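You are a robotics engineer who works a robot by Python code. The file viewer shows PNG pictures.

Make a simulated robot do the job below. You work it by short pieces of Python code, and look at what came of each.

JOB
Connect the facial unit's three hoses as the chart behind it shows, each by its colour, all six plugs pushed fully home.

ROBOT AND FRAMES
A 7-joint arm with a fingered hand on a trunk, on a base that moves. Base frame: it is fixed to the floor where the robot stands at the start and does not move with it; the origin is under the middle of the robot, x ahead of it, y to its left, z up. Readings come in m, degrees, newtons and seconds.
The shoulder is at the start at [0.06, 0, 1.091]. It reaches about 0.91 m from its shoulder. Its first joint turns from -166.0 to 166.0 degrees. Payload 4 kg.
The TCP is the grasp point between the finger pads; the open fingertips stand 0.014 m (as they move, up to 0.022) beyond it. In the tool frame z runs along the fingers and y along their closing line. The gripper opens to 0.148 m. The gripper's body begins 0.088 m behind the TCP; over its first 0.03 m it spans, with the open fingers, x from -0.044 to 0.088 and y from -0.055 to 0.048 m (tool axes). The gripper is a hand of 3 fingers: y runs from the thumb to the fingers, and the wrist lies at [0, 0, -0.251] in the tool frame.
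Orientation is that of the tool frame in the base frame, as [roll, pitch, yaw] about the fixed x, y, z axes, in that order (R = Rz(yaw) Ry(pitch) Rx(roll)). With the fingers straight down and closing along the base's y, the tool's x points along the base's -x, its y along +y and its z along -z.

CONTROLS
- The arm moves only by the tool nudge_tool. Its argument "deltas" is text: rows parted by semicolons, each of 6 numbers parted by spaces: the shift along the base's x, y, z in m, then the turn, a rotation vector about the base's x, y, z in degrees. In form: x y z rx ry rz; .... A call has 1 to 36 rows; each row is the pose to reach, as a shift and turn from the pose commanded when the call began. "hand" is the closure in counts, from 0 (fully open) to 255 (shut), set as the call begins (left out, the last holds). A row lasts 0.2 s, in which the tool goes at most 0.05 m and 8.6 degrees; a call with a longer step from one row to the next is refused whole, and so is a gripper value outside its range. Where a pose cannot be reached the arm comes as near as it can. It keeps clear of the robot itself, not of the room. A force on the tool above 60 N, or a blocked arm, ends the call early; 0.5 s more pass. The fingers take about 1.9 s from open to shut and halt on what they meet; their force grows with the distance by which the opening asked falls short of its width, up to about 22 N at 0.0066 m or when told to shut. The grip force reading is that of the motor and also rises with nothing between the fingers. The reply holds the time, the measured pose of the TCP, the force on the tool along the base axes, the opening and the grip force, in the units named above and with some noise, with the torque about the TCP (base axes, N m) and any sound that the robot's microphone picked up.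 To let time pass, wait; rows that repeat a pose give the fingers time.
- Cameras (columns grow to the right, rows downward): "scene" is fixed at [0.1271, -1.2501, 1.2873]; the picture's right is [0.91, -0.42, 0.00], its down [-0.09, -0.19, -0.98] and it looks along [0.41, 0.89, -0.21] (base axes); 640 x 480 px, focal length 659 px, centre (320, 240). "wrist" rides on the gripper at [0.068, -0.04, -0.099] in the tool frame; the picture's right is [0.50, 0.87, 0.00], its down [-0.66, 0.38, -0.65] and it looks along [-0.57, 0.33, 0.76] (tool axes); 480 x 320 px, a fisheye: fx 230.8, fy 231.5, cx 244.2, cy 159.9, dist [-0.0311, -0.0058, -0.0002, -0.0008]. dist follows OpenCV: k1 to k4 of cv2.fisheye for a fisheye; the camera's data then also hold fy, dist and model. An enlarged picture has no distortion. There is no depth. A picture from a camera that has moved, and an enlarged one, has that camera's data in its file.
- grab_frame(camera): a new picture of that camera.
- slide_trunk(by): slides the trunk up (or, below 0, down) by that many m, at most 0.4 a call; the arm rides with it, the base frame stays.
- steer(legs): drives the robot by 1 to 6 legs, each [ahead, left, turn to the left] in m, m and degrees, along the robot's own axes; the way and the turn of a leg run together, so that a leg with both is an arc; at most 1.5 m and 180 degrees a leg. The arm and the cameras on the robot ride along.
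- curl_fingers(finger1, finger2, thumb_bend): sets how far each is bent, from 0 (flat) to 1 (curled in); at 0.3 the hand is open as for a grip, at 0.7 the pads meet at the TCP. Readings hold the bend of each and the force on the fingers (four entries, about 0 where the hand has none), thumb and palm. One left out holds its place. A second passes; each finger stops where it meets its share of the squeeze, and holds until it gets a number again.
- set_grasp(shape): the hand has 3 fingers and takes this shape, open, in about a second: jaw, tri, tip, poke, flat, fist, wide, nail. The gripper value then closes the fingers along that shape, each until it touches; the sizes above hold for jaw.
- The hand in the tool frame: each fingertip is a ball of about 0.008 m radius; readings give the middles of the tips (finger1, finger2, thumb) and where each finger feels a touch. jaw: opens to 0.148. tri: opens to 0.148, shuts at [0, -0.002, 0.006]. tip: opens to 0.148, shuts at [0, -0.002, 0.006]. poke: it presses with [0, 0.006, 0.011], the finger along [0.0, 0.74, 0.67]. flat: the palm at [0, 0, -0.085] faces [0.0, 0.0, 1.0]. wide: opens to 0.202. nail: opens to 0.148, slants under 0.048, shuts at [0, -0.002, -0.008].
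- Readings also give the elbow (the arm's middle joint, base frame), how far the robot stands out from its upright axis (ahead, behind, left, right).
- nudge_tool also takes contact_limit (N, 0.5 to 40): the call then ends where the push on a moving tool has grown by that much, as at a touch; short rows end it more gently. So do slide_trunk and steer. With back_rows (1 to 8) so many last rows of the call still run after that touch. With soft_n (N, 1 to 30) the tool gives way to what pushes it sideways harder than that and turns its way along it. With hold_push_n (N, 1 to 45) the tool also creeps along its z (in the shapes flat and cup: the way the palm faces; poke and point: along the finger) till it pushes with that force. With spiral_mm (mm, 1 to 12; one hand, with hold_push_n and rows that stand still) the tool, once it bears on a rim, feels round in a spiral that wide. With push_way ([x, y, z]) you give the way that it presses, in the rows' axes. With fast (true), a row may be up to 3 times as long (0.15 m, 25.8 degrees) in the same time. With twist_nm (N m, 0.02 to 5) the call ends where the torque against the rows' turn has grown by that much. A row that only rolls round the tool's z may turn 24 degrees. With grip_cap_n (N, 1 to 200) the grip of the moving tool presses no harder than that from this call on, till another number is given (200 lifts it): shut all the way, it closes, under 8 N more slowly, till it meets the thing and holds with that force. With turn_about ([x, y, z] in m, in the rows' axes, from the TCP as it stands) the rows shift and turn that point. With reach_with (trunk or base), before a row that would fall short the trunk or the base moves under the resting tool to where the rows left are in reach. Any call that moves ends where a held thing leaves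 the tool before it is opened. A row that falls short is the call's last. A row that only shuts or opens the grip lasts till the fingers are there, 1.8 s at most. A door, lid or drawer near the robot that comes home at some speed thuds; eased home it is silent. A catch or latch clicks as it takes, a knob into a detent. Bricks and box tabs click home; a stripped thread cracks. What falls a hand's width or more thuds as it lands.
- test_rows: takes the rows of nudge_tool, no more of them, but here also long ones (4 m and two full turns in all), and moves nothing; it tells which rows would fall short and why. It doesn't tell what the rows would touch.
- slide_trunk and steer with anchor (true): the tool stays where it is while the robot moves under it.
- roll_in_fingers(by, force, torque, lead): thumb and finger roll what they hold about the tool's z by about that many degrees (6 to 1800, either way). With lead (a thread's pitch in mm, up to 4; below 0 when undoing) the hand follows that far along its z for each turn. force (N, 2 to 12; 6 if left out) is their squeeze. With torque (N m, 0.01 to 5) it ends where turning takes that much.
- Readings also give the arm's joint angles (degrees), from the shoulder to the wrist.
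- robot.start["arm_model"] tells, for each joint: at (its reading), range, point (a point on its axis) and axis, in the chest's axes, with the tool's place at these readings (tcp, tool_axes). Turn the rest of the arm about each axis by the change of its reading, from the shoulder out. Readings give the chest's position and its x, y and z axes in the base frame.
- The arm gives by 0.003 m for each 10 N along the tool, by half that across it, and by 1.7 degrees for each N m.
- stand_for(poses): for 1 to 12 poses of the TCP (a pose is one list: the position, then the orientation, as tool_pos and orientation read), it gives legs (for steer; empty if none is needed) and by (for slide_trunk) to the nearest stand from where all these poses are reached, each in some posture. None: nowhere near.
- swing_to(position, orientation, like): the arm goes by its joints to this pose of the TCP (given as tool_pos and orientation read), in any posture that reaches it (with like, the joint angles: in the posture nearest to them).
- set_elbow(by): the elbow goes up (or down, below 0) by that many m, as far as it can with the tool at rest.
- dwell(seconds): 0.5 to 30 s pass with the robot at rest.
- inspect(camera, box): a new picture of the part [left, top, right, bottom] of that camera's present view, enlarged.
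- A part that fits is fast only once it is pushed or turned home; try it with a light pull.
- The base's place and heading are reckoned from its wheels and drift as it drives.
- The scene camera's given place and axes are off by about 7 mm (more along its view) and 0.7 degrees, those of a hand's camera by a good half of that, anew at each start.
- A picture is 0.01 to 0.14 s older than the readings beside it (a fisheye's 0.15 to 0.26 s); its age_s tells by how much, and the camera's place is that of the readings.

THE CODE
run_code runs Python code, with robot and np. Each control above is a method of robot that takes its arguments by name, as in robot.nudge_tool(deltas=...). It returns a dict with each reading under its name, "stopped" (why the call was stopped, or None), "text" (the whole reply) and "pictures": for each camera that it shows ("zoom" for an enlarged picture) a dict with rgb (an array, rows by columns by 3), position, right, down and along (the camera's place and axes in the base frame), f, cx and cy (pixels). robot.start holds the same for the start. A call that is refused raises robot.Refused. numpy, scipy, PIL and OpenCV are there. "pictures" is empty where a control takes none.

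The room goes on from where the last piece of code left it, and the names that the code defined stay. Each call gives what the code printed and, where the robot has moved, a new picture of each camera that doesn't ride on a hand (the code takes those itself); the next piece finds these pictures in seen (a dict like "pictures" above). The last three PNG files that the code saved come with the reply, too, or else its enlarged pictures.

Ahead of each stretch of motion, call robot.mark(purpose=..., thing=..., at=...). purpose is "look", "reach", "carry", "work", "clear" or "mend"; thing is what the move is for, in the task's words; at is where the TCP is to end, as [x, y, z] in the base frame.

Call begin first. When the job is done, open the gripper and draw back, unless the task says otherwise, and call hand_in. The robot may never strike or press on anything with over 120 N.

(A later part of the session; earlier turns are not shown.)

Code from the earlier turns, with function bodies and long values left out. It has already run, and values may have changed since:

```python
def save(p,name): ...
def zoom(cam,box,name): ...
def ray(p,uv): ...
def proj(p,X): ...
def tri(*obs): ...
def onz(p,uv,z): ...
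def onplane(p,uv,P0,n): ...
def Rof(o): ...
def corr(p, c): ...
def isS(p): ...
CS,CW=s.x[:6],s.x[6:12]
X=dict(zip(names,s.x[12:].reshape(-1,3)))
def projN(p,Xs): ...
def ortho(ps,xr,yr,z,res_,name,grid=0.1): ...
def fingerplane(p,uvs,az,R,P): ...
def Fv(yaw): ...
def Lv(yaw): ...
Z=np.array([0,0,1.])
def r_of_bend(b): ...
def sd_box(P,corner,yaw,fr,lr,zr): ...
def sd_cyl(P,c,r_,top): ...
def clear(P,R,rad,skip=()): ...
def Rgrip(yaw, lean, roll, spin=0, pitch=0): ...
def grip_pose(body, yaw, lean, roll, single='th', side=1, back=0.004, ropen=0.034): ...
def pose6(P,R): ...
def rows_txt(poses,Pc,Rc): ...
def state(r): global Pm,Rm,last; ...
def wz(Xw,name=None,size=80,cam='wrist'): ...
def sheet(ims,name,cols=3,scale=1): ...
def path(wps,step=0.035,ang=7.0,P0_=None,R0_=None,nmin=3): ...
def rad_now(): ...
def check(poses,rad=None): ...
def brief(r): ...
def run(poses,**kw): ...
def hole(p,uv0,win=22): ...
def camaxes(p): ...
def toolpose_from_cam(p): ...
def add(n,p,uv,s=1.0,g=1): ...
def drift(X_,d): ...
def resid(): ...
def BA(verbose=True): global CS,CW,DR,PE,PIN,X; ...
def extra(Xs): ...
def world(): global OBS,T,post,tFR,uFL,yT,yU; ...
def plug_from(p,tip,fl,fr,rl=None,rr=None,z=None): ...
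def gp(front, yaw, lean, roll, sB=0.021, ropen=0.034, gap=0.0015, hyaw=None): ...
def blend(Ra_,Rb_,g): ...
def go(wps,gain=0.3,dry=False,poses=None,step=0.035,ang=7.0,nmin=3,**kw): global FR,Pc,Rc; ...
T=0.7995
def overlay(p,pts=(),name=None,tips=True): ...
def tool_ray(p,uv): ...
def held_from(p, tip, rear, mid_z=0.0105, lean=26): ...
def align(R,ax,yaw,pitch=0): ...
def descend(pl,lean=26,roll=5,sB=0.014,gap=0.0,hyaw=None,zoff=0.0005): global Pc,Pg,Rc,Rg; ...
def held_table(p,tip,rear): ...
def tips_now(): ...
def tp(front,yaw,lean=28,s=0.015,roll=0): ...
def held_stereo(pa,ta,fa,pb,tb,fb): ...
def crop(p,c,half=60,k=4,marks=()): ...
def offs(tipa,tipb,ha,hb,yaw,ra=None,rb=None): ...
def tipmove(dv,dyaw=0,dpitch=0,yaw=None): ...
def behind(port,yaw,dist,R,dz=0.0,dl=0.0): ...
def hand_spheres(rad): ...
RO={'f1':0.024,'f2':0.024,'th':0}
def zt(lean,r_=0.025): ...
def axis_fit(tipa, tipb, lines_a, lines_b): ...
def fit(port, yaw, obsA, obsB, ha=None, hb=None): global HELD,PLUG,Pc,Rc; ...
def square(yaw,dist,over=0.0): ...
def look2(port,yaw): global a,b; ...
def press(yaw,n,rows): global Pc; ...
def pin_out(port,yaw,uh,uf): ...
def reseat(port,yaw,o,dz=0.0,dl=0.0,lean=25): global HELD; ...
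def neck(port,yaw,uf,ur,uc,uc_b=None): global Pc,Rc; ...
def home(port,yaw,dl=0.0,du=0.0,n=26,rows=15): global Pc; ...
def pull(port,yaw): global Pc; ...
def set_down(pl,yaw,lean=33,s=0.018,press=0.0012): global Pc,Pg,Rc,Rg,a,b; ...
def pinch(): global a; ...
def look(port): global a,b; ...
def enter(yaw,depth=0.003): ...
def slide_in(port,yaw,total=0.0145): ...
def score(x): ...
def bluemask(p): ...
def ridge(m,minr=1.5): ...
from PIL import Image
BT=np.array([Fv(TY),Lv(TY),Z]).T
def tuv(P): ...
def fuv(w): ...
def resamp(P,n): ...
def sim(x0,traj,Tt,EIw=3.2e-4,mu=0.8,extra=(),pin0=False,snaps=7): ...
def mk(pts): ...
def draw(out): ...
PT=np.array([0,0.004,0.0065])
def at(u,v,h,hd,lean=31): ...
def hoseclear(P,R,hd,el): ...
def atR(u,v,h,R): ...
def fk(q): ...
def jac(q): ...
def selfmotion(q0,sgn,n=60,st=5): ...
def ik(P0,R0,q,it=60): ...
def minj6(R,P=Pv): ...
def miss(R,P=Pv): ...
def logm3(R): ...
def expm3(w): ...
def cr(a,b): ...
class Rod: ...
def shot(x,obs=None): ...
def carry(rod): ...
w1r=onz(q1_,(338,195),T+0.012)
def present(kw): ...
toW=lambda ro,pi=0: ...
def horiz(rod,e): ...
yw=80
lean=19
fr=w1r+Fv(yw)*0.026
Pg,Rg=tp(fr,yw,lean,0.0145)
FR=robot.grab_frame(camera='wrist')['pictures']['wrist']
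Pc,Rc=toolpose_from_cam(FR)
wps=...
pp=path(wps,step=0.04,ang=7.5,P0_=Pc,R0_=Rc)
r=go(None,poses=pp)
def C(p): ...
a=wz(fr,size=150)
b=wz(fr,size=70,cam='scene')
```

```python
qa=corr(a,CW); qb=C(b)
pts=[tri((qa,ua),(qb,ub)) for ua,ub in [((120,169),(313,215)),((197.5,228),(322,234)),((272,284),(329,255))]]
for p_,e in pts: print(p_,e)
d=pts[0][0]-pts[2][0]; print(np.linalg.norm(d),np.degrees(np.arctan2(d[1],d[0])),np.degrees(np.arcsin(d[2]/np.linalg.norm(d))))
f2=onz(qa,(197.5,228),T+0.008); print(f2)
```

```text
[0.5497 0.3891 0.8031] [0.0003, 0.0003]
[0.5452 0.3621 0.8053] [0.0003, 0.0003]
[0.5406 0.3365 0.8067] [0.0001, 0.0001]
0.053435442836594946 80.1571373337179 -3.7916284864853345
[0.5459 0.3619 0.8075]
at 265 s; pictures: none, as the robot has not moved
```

```python
lean=24; yw=80
P0_,R0_=toolpose_from_cam(a); Pc=(P0_+Pm)/2; Rc=blend(R0_,Rm,0.5)
Pg,Rg=tp(f2,yw,lean,0.0165); Pg[2]=zt(lean,0.022)-0.0012
hs=[0.038,0.028,0.017,0.007,0.002,0.0]; ks=[0.3,0.75,1,1,1,1]
pp=[]
for h,k in zip(hs,ks):
    P=Pc*(1-k)+Pg*k; P[2]=Pg[2]+h; pp.append((P,blend(Rc,Rg,k)))
robot.mark(purpose='reach',thing='other white hose plug',at=list(Pg))
r=go(None,poses=pp,gain=0.2)
a=wz(f2,size=150); b=wz(f2,size=80,cam='scene'); sheet([overlay(a),overlay(b)],'c.png',2)
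```

```text
rows/clear (6, 5, ('teal', (0.0449, 'palm')))
{'t': 266.3, 'stopped': None, 'tool_pos': [0.5422, 0.3505, 0.8182], 'orientation': [-156.1, -0.1, -9.8], 'contact_force': [0.3, -0.1, 3.7], 'torque': [-0.04, -0.01, 0.0], 'bend': [0.62, 0.63, 0.9], 'finger forces': [2.4, 1.0, 0.0, 0.0, 0.0, 0.0], 'fingertips': [[0.0183, 0.0113, 0.0063], [-0.0189, 0.0107, 0.0054], [-0.0001, 0.0193, -0.0163]], 'joint angles': [-20.0, 64.5, 50.5, 91.8, 111.2, -30.9, 19.1]}
['touch: [[0.0159, 0.0141, 0.015], [-0.0157, 0.0145, 0.0143], -]', "joints allow a turn about the tool's z of: [190.0, -190.0]"]
act-target [-0.0002  0.0005  0.0003] [-0.0025  0.0019  0.1205]
at 266 s; pictures: scene, c.png
```

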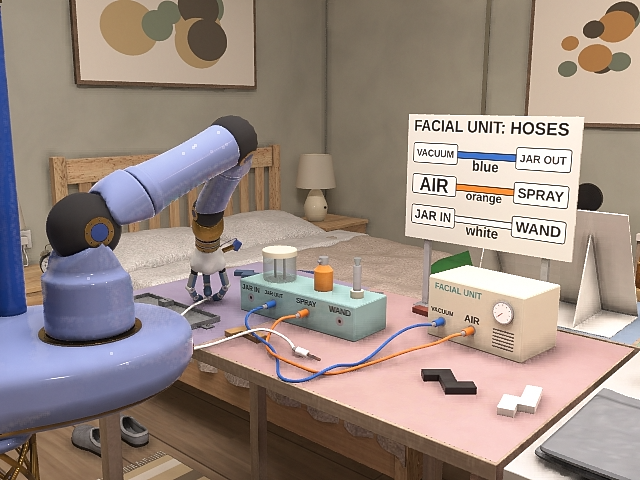

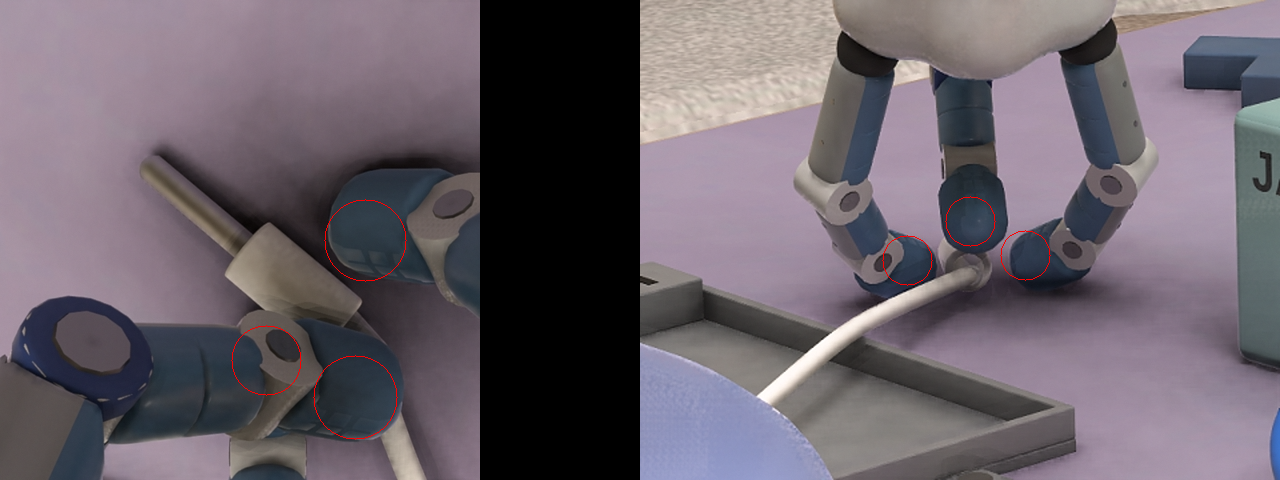

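```python
for v in (0.668,0.70):
    r=robot.curl_fingers(finger1=v,finger2=v); state(r); brief(r)
ft=np.array(last['fingertips']); ff=last['finger forces']
if min(ff[:2])>2.0 and abs(ft[0,0]+ft[1,0])<0.005:
    r=robot.curl_fingers(finger1=0.742,finger2=0.742); state(r); brief(r)
a=wz(f2,size=150); b=wz(f2,size=56,cam='scene'); sheet([crop(a,(235,240),140,3),b],'c.png',2)
```

```text
{'t': 267.4, 'stopped': None, 'tool_pos': [0.5434, 0.3511, 0.821], 'orientation': [-155.9, 0.0, -10.0], 'contact_force': [0.2, -0.5, 5.1], 'torque': [-0.03, 0.05, -0.01], 'bend': [0.65, 0.64, 0.88], 'finger forces': [2.3, 2.9, 0.1, 0.0, 0.1, 0.0], 'fingertips': [[0.0152, 0.0086, 0.0074], [-0.0145, 0.0094, 0.007], [0.0001, 0.0189, -0.0179]], 'joint angles': [-20.0, 64.4, 50.6, 91.8, 111.2, -30.9, 19.1]}
['mean force: [0.16, -0.28, 4.1]', 'touch: [[0.0106, 0.0122, 0.0154], [-0.013, 0.0117, 0.0159], -]']
{'t': 268.3, 'stopped': None, 'tool_pos': [0.5423, 0.3499, 0.8205], 'orientation': [-156.0, -0.1, -10.0], 'contact_force': [-0.3, -1.2, 5.4], 'torque': [-0.01, 0.01, -0.07], 'bend': [0.66, 0.65, 0.91], 'finger forces': [6.3, 5.4, 0.0, 0.1, 0.1, 0.0], 'fingertips': [[0.0132, 0.006, 0.0089], [-0.0137, 0.0054, 0.009], [0.0001, 0.0189, -0.0179]], 'joint angles': [-20.0, 64.3, 50.6, 91.9, 111.2, -30.9, 19.1]}
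['mean force: [-0.27, -0.97, 5.08]', 'touch: [[0.0076, 0.0085, 0.0128], [-0.0096, 0.0065, 0.0119], -]']
{'t': 269.3, 'stopped': None, 'tool_pos': [0.5428, 0.3515, 0.819], 'orientation': [-156.0, 0.0, -10.0], 'contact_force': [0.4, -0.5, 0.5], 'torque': [-0.03, -0.01, -0.01], 'bend': [0.67, 0.67, 0.93], 'finger forces': [7.0, 7.1, 0.0, 0.1, 0.0, 0.0], 'fingertips': [[0.0132, 0.0031, 0.007], [-0.0127, 0.0025, 0.0069], [0.0001, 0.02, -0.0198]], 'joint angles': [-20.1, 64.5, 50.4, 91.8, 111.1, -30.8, 19.2]}
['mean force: [-0.15, -0.65, 1.78]', 'touch: [[0.0082, 0.0037, 0.0095], [-0.007, 0.0038, 0.0076], -]']
at 269 s; pictures: scene, c.png
```

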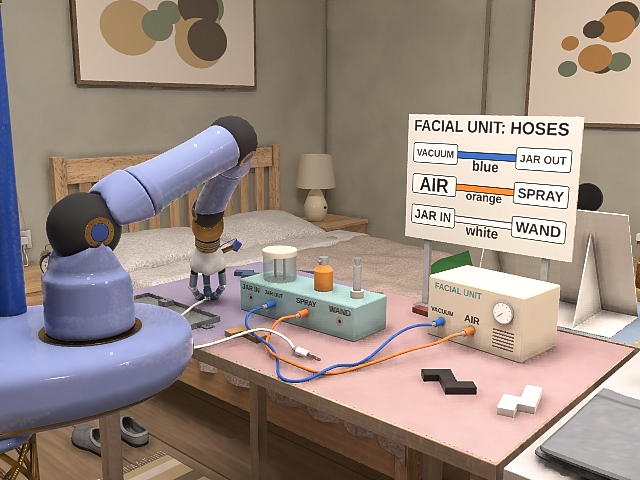

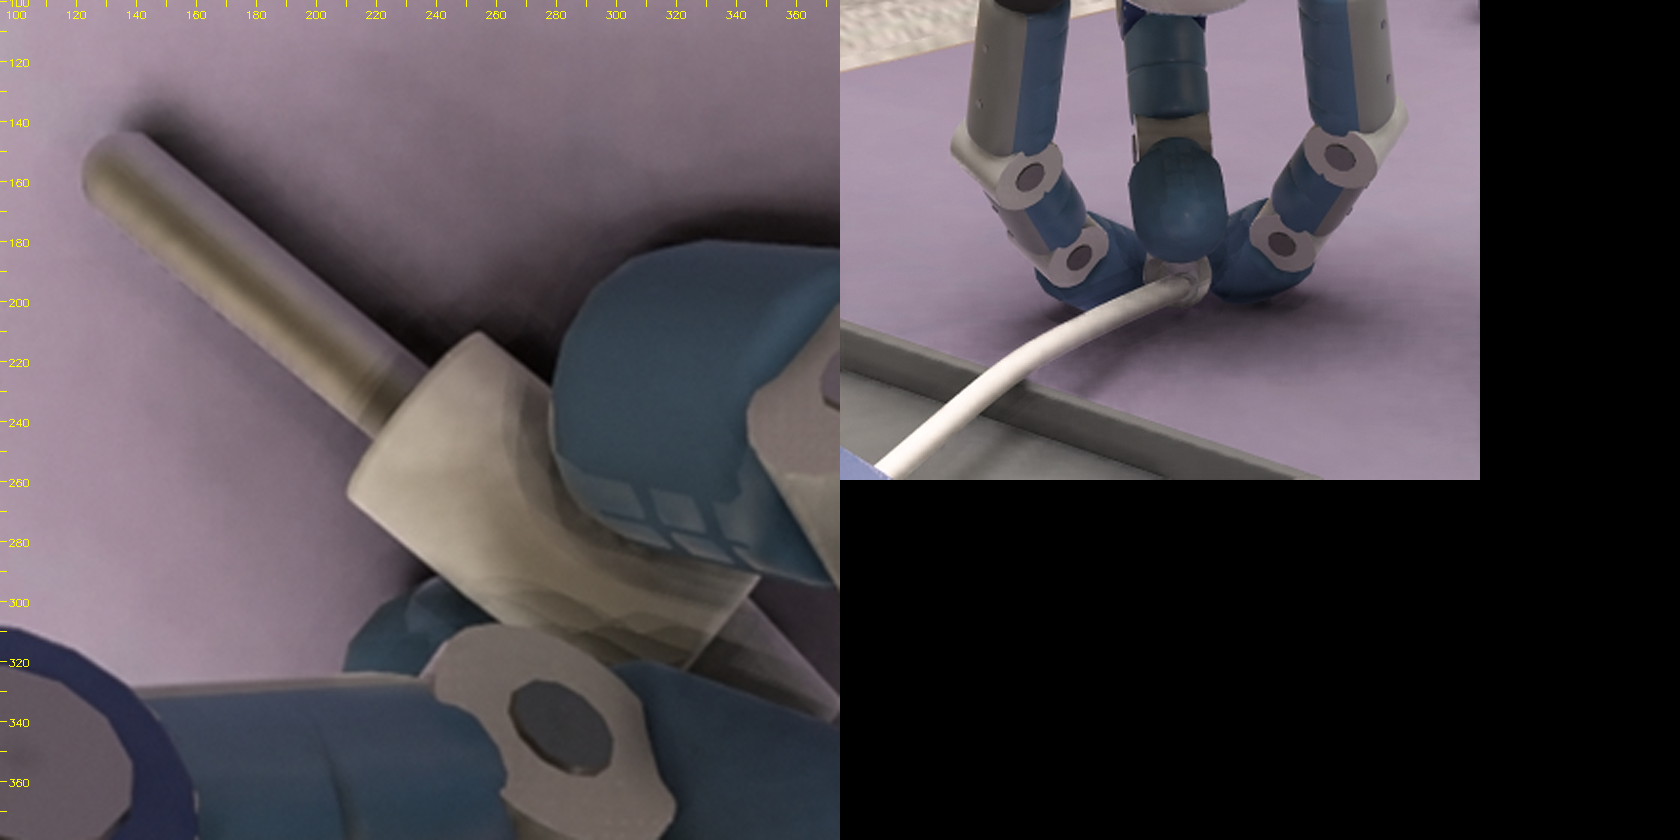

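```python
qa=corr(a,CW); P0_,R0_=toolpose_from_cam(a); Pc=(P0_+Pm)/2; Rc=blend(R0_,Rm,0.5)
t_=onz(qa,(135,156),T+0.0058); f_=onz(qa,(232.5,237.5),T+0.0082); ax=(t_-f_)/np.linalg.norm(t_-f_); print(np.linalg.norm(t_-f_),np.degrees(np.arctan2(ax[1],ax[0])),np.degrees(np.arcsin(ax[2])))
HELD=(R0_.T@(t_+ax*0.003-P0_),R0_.T@ax)
tch=np.array(last['touch'][:2],float).mean(0); w=tch-HELD[0]; print('pinch s',-w@HELD[1]-0.03,'off',R0_@(w-HELD[1]*(w@HELD[1])))
Rf=align(Rc,HELD[1],yT,pitch=-1); Pf=X['JARIN']-Fv(yT)*0.012-Rf@HELD[0]; print(tuv(Pf+Rf@PT),Rf[:,2]@BT)
p0=tuv(Pc+Rc@PT); print(p0)
wps=[atR(p0[0]-0.006,p0[1]-0.008,0.03,blend(Rc,Rf,0.08)),atR(0.585,0.02,0.043,blend(Rc,Rf,0.55)),atR(0.58,-0.035,0.043,blend(Rc,Rf,0.92)),(Pf,Rf)]
pp=path(wps,step=0.018,ang=6,P0_=Pc,R0_=Rc)
print([ (list(clear(P,R,rad_now()).items())[0]) for P,R in pp])
tx=robot.test_rows(deltas=rows_txt(pp,Pc,Rc))['text']; print(tx)
if tx.startswith('every') and check(pp)[2][1][0]>0.008:
    robot.mark(purpose='carry',thing='white hose plug to JAR IN',at=list(Pf))
    r=go(None,poses=pp,gain=0.2)
    look('JARIN')
```

```text
0.02766546843180153 80.9140015809344 -4.9767071196541215
pinch s 0.015730638101555644 off [-0.0011  0.0002  0.0001]
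[ 0.5833 -0.0589  0.0415] [ 0.4712  0.0117 -0.8819]
[0.6375 0.1057 0.0116]
[('teal', (0.0481, 'palm')), ('teal', (0.0462, 'f1_0')), ('teal', (0.0403, 'f1_0')), ('teal', (0.0345, 'f1_1')), ('teal', (0.0337, 'f1_1')), ('teal', (0.0394, 'f1_1')), ('teal', (0.0435, 'f1_2')), ('teal', (0.0472, 'f1_2')), ('teal', (0.0325, 'pin')), ('teal', (0.0188, 'pin')), ('teal', (0.0141, 'pin')), ('teal', (0.0139, 'pin')), ('teal', (0.0126, 'pin')), ('teal', (0.0117, 'pin'))]
every row is in reach
fingertips at the last pose, as now bent (base frame): [[0.563, 0.166, 0.84], [0.552, 0.19, 0.84], [0.532, 0.166, 0.856]]
rows/clear (14, 13, ('teal', (0.0117, 'pin')))
{'t': 272.5, 'stopped': None, 'tool_pos': [0.5578, 0.1764, 0.8482], 'orientation': [-152.0, -0.1, -65.5], 'contact_force': [-0.3, 0.4, 0.0], 'torque': [0.01, -0.01, -0.02], 'bend': [0.67, 0.67, 0.9], 'finger forces': [6.7, 6.9, 0.0, 0.0, 0.0, 0.0], 'fingertips': [[0.0132, 0.0031, 0.007], [-0.0124, 0.0036, 0.006], [0.0001, 0.02, -0.0198]], 'joint angles': [-25.5, 37.6, 29.6, 125.5, 74.9, -28.1, 120.7]}
['touch: [[0.008, 0.0038, 0.0087], [-0.007, 0.0041, 0.0088], -]', "joints allow a turn about the tool's z of: [90.0, -360.0]"]
act-target [-0.0015 -0.0014  0.0002] [-0.1557 -0.0038 -0.1562]
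pred a [[195.0, 211.0], [294.0, 293.0], [392.0, 375.0]] hole [140. 167.] b [[351.0, 230.0], [302.0, 243.0], [233.0, 262.0]] hole [379. 222.]
at 272 s; pictures: scene, c.png
```

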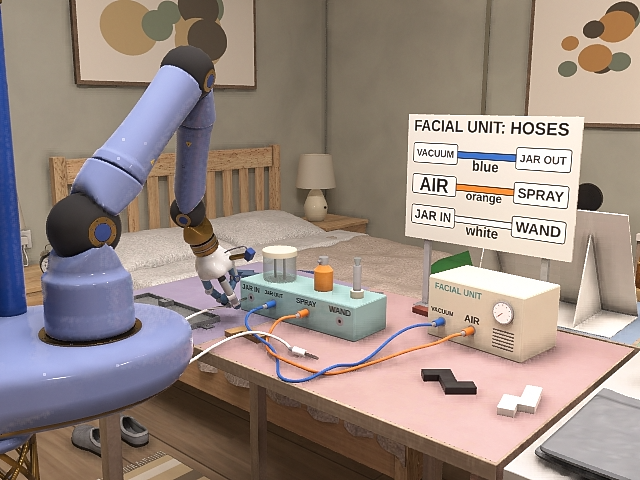

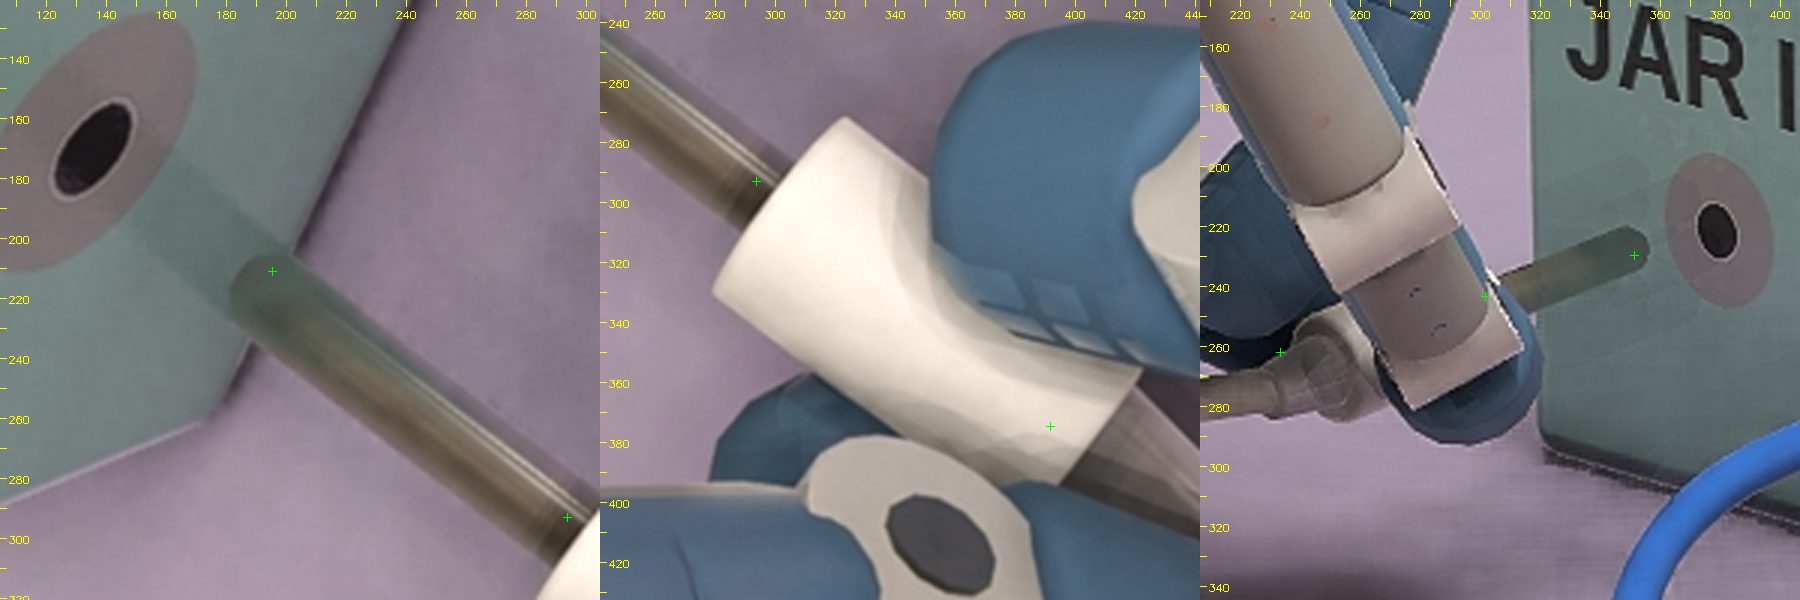

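```python
fit('JARIN',yT,[(0,(196,220)),(0.027,(301.5,300.5)),(0.053,(403,383))],[(0,(349,227)),(0.063,(230,275))],(136,170),(379,221))
```

```text
yaw 23.5+-0.5 pitch 5.4+-0.6 | hole-tip fwd 0.0149 left 0.0015 up -0.0024 | rms 0.66 hole [0.6126 0.2015 0.8384] sd [0.0003 0.0007 0.0005] pinch s 0.015
at 272 s; pictures: none, as the robot has not moved
```

```python
H,tip,ax=PLUG; R=align(Rc,HELD[1],yT,pitch=1.0); P=H-Fv(yT)*0.005-R@HELD[0]
r=go([(P,R)],step=0.01,ang=3,gain=0.2)
look('JARIN')
```

```text
rows/clear (4, 3, ('teal', (0.0046, 'pin')))
{'t': 273.8, 'stopped': None, 'tool_pos': [0.5672, 0.1826, 0.8492], 'orientation': [-156.4, 0.3, -63.5], 'contact_force': [0.1, 0.5, 0.6], 'torque': [-0.02, -0.03, 0.02], 'bend': [0.67, 0.67, 0.9], 'finger forces': [6.7, 6.8, 0.0, 0.0, 0.1, 0.0], 'fingertips': [[0.0132, 0.0031, 0.007], [-0.0124, 0.0036, 0.006], [0.0001, 0.02, -0.0198]], 'joint angles': [-24.1, 38.1, 29.1, 120.7, 91.4, -24.1, 100.8]}
['touch: [[0.0076, 0.0043, 0.0093], [-0.0069, 0.004, 0.0085], -]', "joints allow a turn about the tool's z of: [70.0, -270.0]"]
act-target [0.0001 0.0014 0.0003] [ 0.2461  0.185  -0.0823]
pred a [[188.0, 208.0], [294.0, 291.0], [395.0, 370.0]] hole [158. 183.] b [[353.0, 232.0], [303.0, 247.0], [236.0, 269.0]] hole [367. 227.]
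at 274 s; pictures: scene, c.png
```

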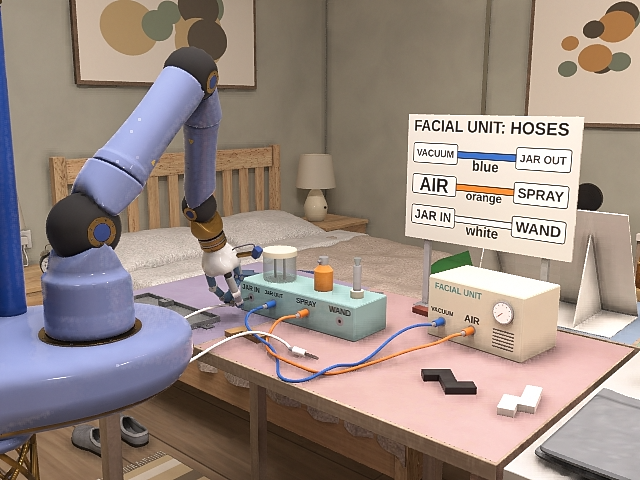

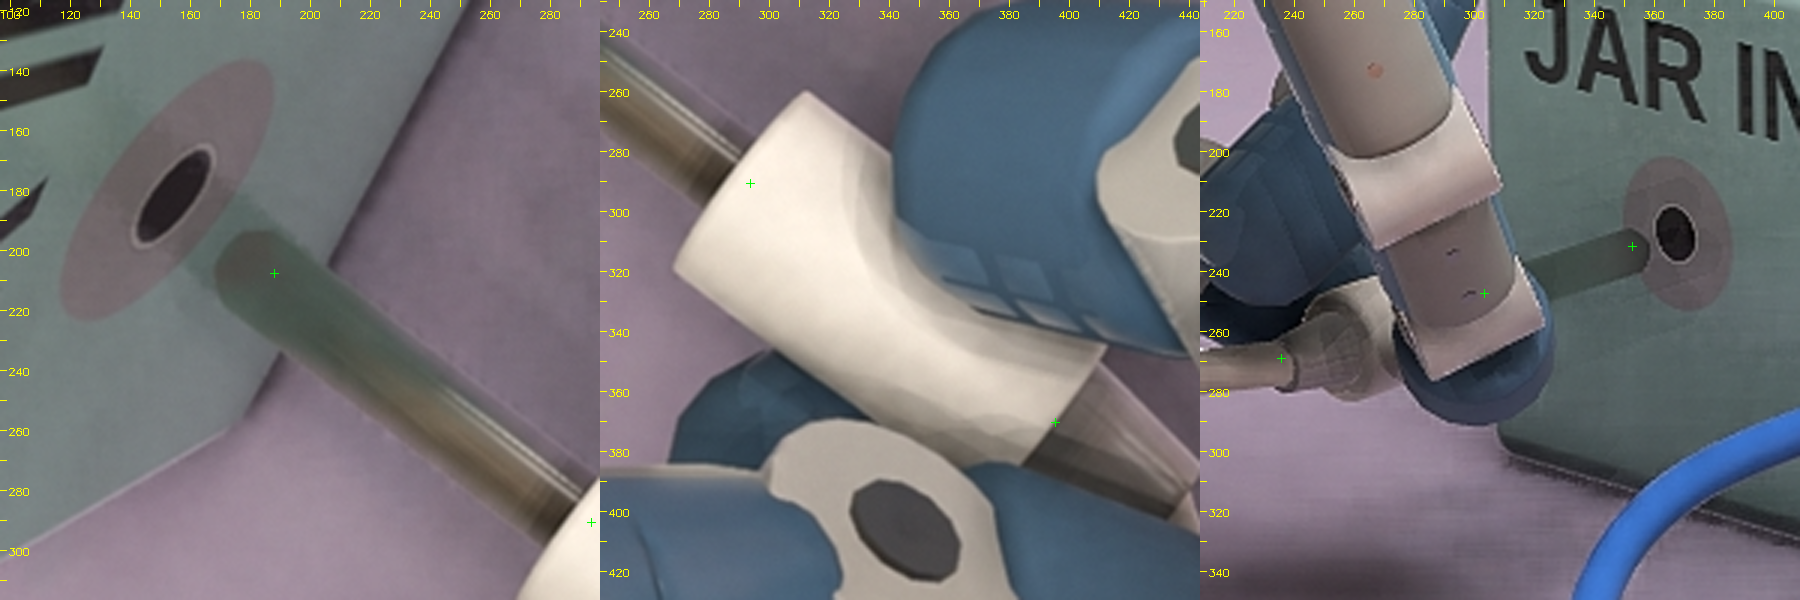

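```python
fit('JARIN',yT,[(0,(183,208)),(0.027,(290,289.5)),(0.053,(391,372))],[(0,(351,233)),(0.063,(236,271))],(154,182),(367,227))
H,tip,ax=PLUG; d=H-tip; f=d@Fv(yT); lat=(d-Fv(yT)*f)*0.8; P=Pc.copy()
robot.mark(purpose='work',thing='white hose plug into JAR IN',at=list(Pc+Fv(yT)*0.035))
r=go(None,poses=[(P+lat+Fv(yT)*s,Rc) for s in (max(0,f-0.004),f-0.001,f+0.003,f+0.006)],gain=0.0); look2('JARIN',yT)
```

```text
yaw 25.1+-0.5 pitch 1.4+-0.6 | hole-tip fwd 0.0045 left -0.0007 up 0.0004 | rms 0.67 hole [0.6127 0.2017 0.8383] sd [0.0004 0.0007 0.0005] pinch s 0.0152
rows/clear (4, 3, ('teal', (-0.0065, 'pin')))
{'t': 275.0, 'stopped': None, 'tool_pos': [0.5745, 0.1862, 0.8479], 'orientation': [-156.4, 0.3, -63.6], 'contact_force': [-0.9, -0.5, -0.5], 'torque': [-0.02, -0.05, -0.03], 'bend': [0.66, 0.67, 0.9], 'finger forces': [6.7, 6.6, 0.1, 0.1, 0.0, 0.0], 'fingertips': [[0.0135, 0.0034, 0.0073], [-0.012, 0.0041, 0.0069], [0.0001, 0.02, -0.0198]], 'joint angles': [-23.7, 39.0, 29.4, 118.7, 93.7, -24.5, 97.7]}
['touch: [[0.0086, 0.0043, 0.0087], [-0.0075, 0.0039, 0.0069], -]', "joints allow a turn about the tool's z of: [130.0, -270.0]"]
act-target [-0.0015  0.0004  0.0005] [ 0.0051  0.0929 -0.0501]
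at 275 s; pictures: scene, c.png
```

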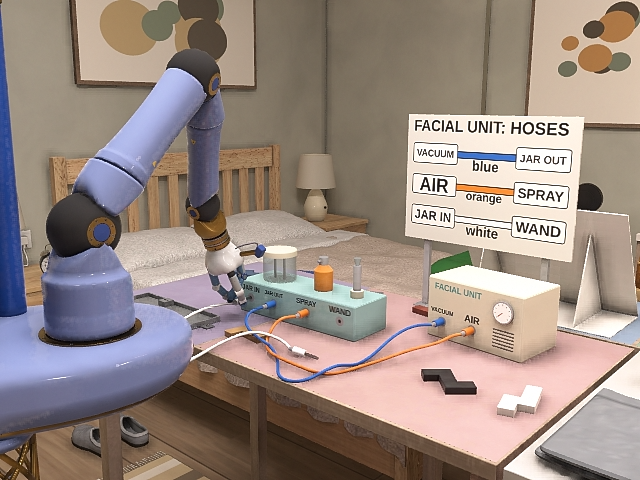

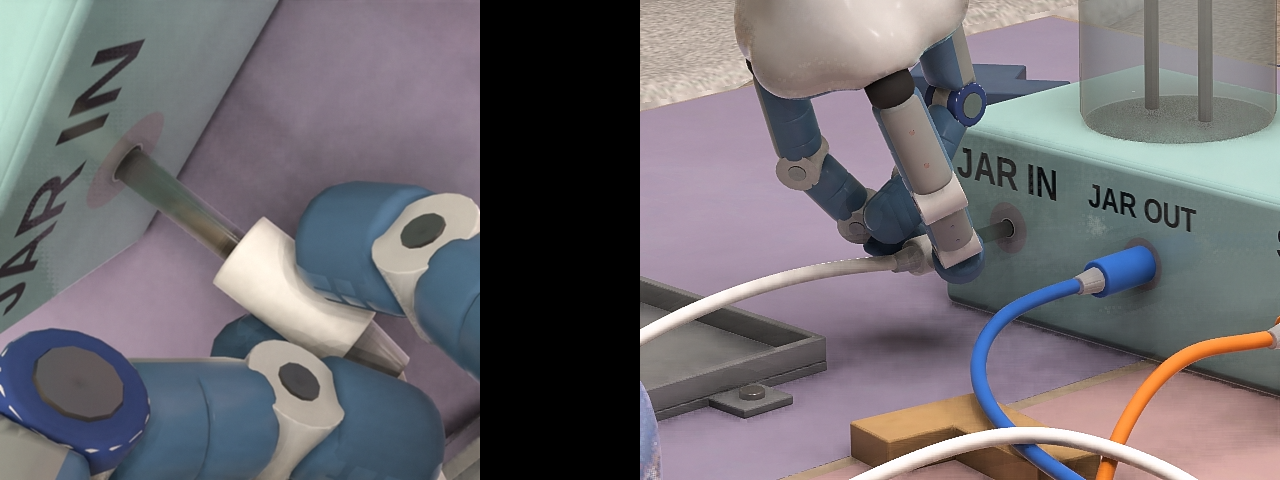

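```python
P=Pc.copy()
r=go(None,poses=[(P+Fv(yT)*f+Z*0.0005*min(1,f/0.008),Rc) for f in (0.003,0.007,0.011,0.0145,0.0165)],gain=0.0)
look2('JARIN',yT); sheet([crop(a,(200,200),120,3),b],'c.png',2)
```

```text
rows/clear (5, 4, ('teal', (-0.023, 'pin')))
{'t': 276.4, 'stopped': None, 'tool_pos': [0.5891, 0.1932, 0.8505], 'orientation': [-156.5, 0.3, -63.6], 'contact_force': [-4.2, -2.8, 0.5], 'torque': [0.0, 0.01, -0.03], 'bend': [0.65, 0.66, 0.89], 'finger forces': [7.4, 7.3, 0.0, 0.1, 0.0, 0.1], 'fingertips': [[0.0132, 0.0054, 0.008], [-0.0124, 0.006, 0.0071], [0.0001, 0.02, -0.0198]], 'joint angles': [-22.7, 40.5, 30.2, 115.3, 97.7, -25.3, 92.0]}
['touch: [[0.0079, 0.0066, 0.0092], [-0.0067, 0.0062, 0.0083], -]', "joints allow a turn about the tool's z of: [130.0, -260.0]"]
act-target [-0.0029  0.0004  0.0013] [-0.0627  0.2044  0.005 ]
at 276 s; pictures: scene, c.png
```

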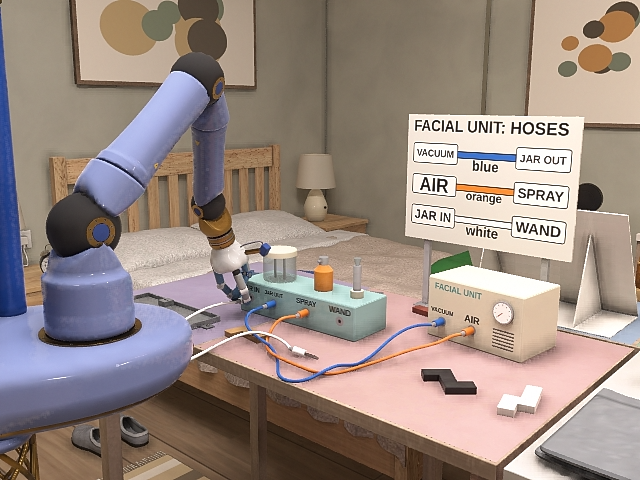

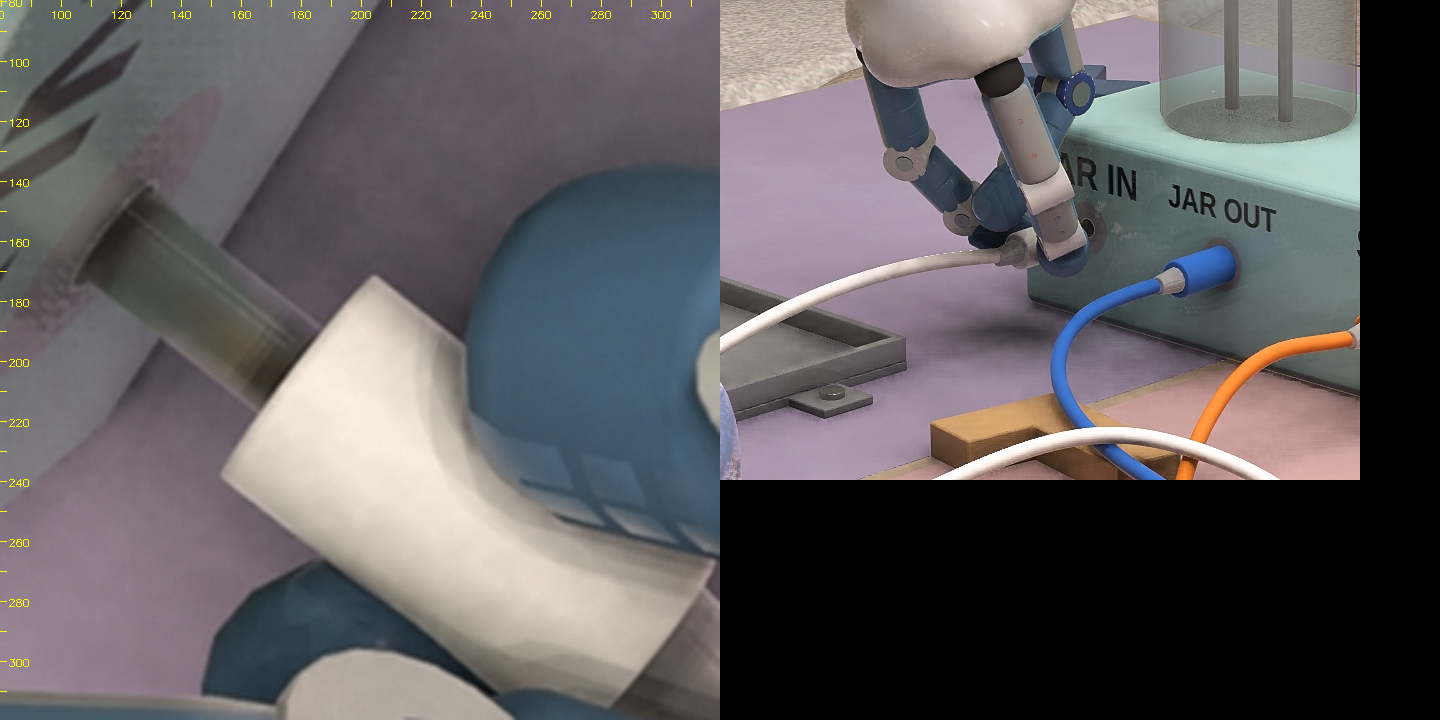

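```python
o=pin_out('JARIN',yT,(116,157),(179,204.5))
P=Pc.copy(); r=go(None,poses=[(P+Fv(yT)*f,Rc) for f in (0.0015,0.0025)],gain=0.0)
look2('JARIN',yT); sheet([crop(a,(200,200),120,3),b],'c.png',2)
```

```text
pin out 0.0140
rows/clear (2, 1, ('teal', (-0.0255, 'pin')))
{'t': 277.1, 'stopped': None, 'tool_pos': [0.5903, 0.1932, 0.8506], 'orientation': [-156.5, 0.3, -63.5], 'contact_force': [-6.5, -4.3, 2.3], 'torque': [-0.02, 0.09, -0.02], 'bend': [0.65, 0.66, 0.9], 'finger forces': [7.9, 8.0, 0.0, 0.0, 0.1, 0.1], 'fingertips': [[0.0132, 0.0073, 0.0075], [-0.0119, 0.0069, 0.0077], [0.0001, 0.02, -0.0198]], 'joint angles': [-22.5, 40.8, 30.3, 114.9, 98.2, -25.4, 91.1]}
['touch: [[0.008, 0.007, 0.0095], [-0.0069, 0.0064, 0.0085], -]', "joints allow a turn about the tool's z of: [130.0, -260.0]"]
act-target [-0.003  -0.0007  0.0015] [-0.0819  0.193   0.0754]
at 277 s; pictures: scene, c.png
```

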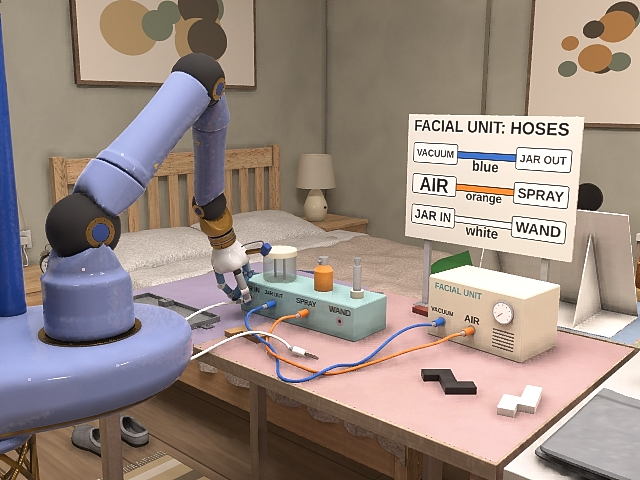

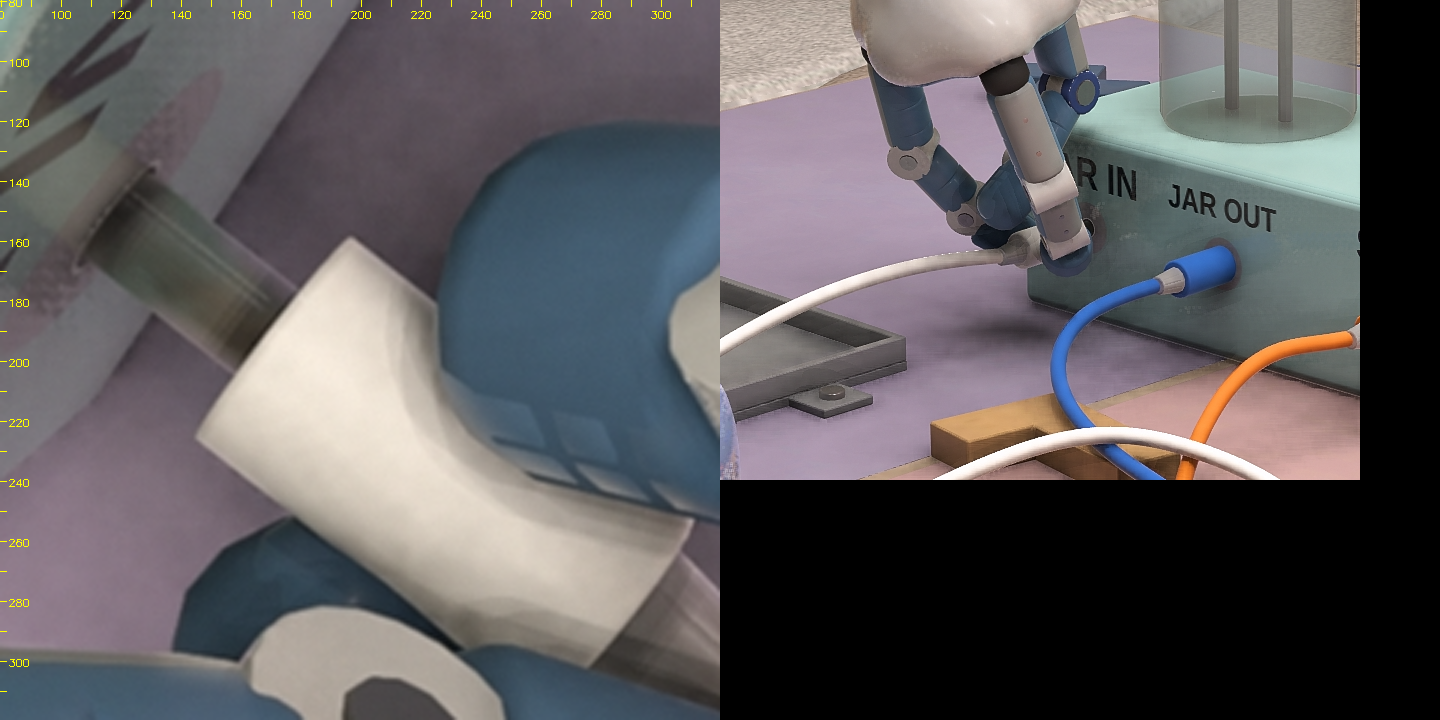

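```python
o=pin_out('JARIN',yT,(118,151),(170.5,192))
Pc=(Pm+toolpose_from_cam(a)[0])/2+Fv(yT)*0.002
r=reseat('JARIN',yT,o-0.002,dz=-0.002,lean=25)
sheet([crop(a,(280,280),120,3),b],'c.png',2)
```

```text
pin out 0.0118
[-0.0206 -0.0021 -0.0055]
rows/clear (4, 0, ('teal', (0.0133, 'th_1')))
{'t': 279.6, 'stopped': None, 'tool_pos': [0.5755, 0.1826, 0.8454], 'orientation': [-155.3, -0.2, -64.0], 'contact_force': [0.0, -0.4, 0.0], 'torque': [0.01, 0.03, 0.03], 'bend': [0.62, 0.62, 0.89], 'finger forces': [0.1, 0.0, 0.1, 0.0, 0.0, 0.0], 'fingertips': [[0.0196, 0.0114, 0.0059], [-0.0203, 0.0119, 0.0061], [0.0, 0.0198, -0.0189]], 'joint angles': [-25.0, 38.9, 27.8, 119.8, 88.5, -24.3, 103.5]}
["joints allow a turn about the tool's z of: [70.0, -280.0]"]
act-target [ 0.0005 -0.0012  0.0003] [-0.3014  0.1777  0.4588]
at 280 s; pictures: scene, c.png
```

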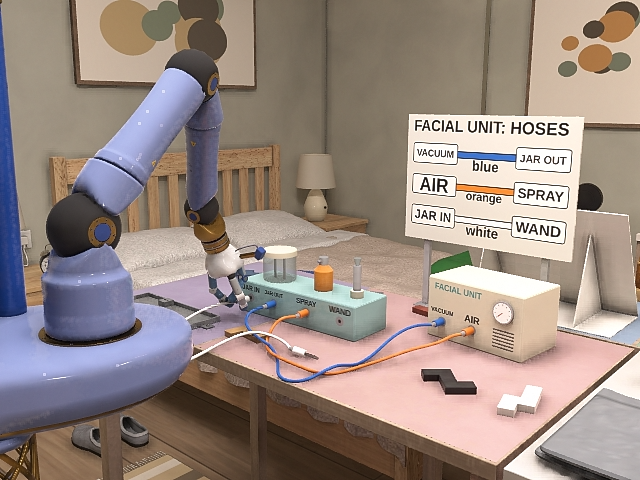

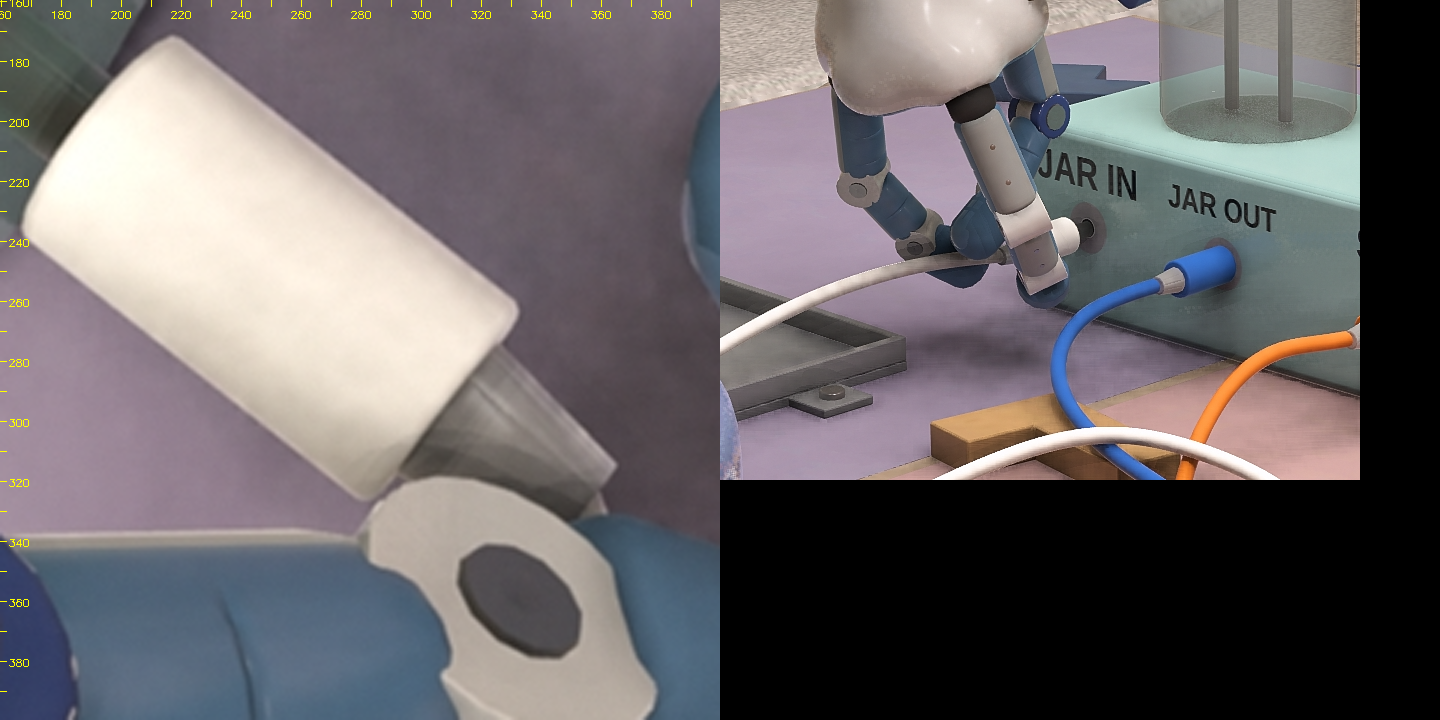

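```python
out=neck('JARIN',yT,(192.5,203),(307,293.5),(352,330),(283,257))
robot.mark(purpose='work',thing='push the white plug home in JAR IN',at=list(Pc+Fv(yT)*0.013))
r=home('JARIN',yT,dl=0.001,du=0.0005,rows=14)
```

```text
cone end rel. port [-0.0478 -0.0008 -0.0008] [0.0009, 0.0009]
[-0.0119 -0.0001 -0.0003] [-0.0028 -0.0236  0.0194]
[-0.038  -0.0001 -0.0007] [-0.003   0.0002  0.0088]
[-0.0483  0.0001 -0.0008] [-0.0032  0.0097  0.0047]
{'t': 280.9, 'stopped': None, 'tool_pos': [0.5745, 0.1828, 0.8439], 'orientation': [-155.1, 0.3, -64.5], 'contact_force': [-4.1, -0.3, 0.4], 'torque': [0.0, 0.0, -0.02], 'bend': [0.71, 0.68, 0.9], 'finger forces': [4.7, 3.0, 0.0, 0.0, 0.0, 0.0], 'fingertips': [[0.0075, 0.0037, 0.0032], [-0.0115, 0.0053, 0.004], [0.0002, 0.0186, -0.0216]], 'joint angles': [-25.1, 38.9, 27.6, 120.2, 87.2, -24.2, 105.6]}
['mean force: [-2.26, 0.16, -0.37]', 'touch: [[0.0026, 0.0028, 0.0032], [-0.0067, 0.0041, 0.0043], -]']
rows/clear (14, 0, ('teal', (0.0253, 'th_1')))
{'t': 284.1, 'stopped': None, 'tool_pos': [0.5919, 0.1926, 0.8457], 'orientation': [-155.5, -0.2, -64.4], 'contact_force': [-19.4, -10.2, 0.9], 'torque': [-0.07, 0.16, 0.0], 'bend': [0.68, 0.67, 0.89], 'finger forces': [13.0, 10.5, 0.0, 0.0, 0.1, 0.0], 'fingertips': [[0.0091, 0.0111, 0.0045], [-0.0111, 0.0106, 0.0049], [-0.0004, 0.0193, -0.018]], 'joint angles': [-24.3, 41.1, 28.4, 115.1, 94.7, -25.3, 95.9]}
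['mean force: [-15.98, -7.67, 0.83]', 'touch: [[0.0042, 0.008, 0.0041], [-0.0065, 0.0088, 0.0046], -]', "joints allow a turn about the tool's z of: [130.0, -260.0]", 'heard: snap']
act-target [ 0.0176  0.0089 -0.    ] [-0.3412  0.3485 -0.0573]
went [0.0197 0.0015 0.0005]
at 284 s; pictures: scene, c.png
```

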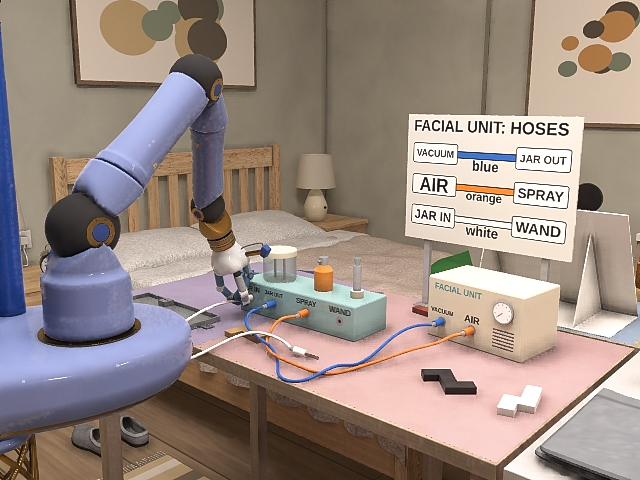

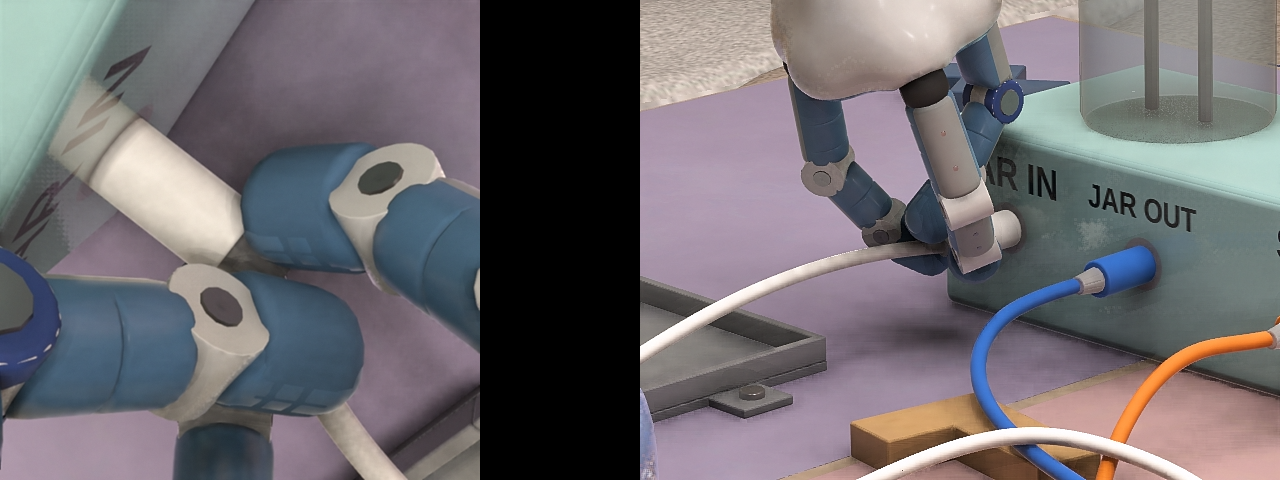

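```python
pull('JARIN',yT)
b2=zoom('scene',[250,315,350,390],'b.png'); bw=zoom('scene',[160,260,360,410],'d.png')
```

```text
rows/clear (4, 0, ('teal', (0.0141, 'th_1')))
{'t': 286.0, 'stopped': None, 'tool_pos': [0.5851, 0.1883, 0.8455], 'orientation': [-155.0, -0.2, -64.5], 'contact_force': [-0.5, 1.4, -0.8], 'torque': [0.0, 0.01, -0.01], 'bend': [0.7, 0.69, 0.9], 'finger forces': [5.7, 6.5, 0.1, 0.1, 0.1, 0.0], 'fingertips': [[0.0075, 0.0038, 0.0028], [-0.0113, 0.005, 0.0039], [0.0002, 0.0201, -0.023]], 'joint angles': [-25.2, 40.1, 27.5, 117.5, 90.4, -24.7, 101.3]}
['touch: [[0.0031, 0.0032, 0.0028], [-0.0067, 0.0042, 0.004], -]', "joints allow a turn about the tool's z of: [70.0, -270.0]"]
act-target [ 0.0088  0.0033 -0.0002] [ 0.2088 -0.49   -0.0361]
pull 0.15153206990056042
at 286 s; pictures: scene, c.png, b.png, d.png
```

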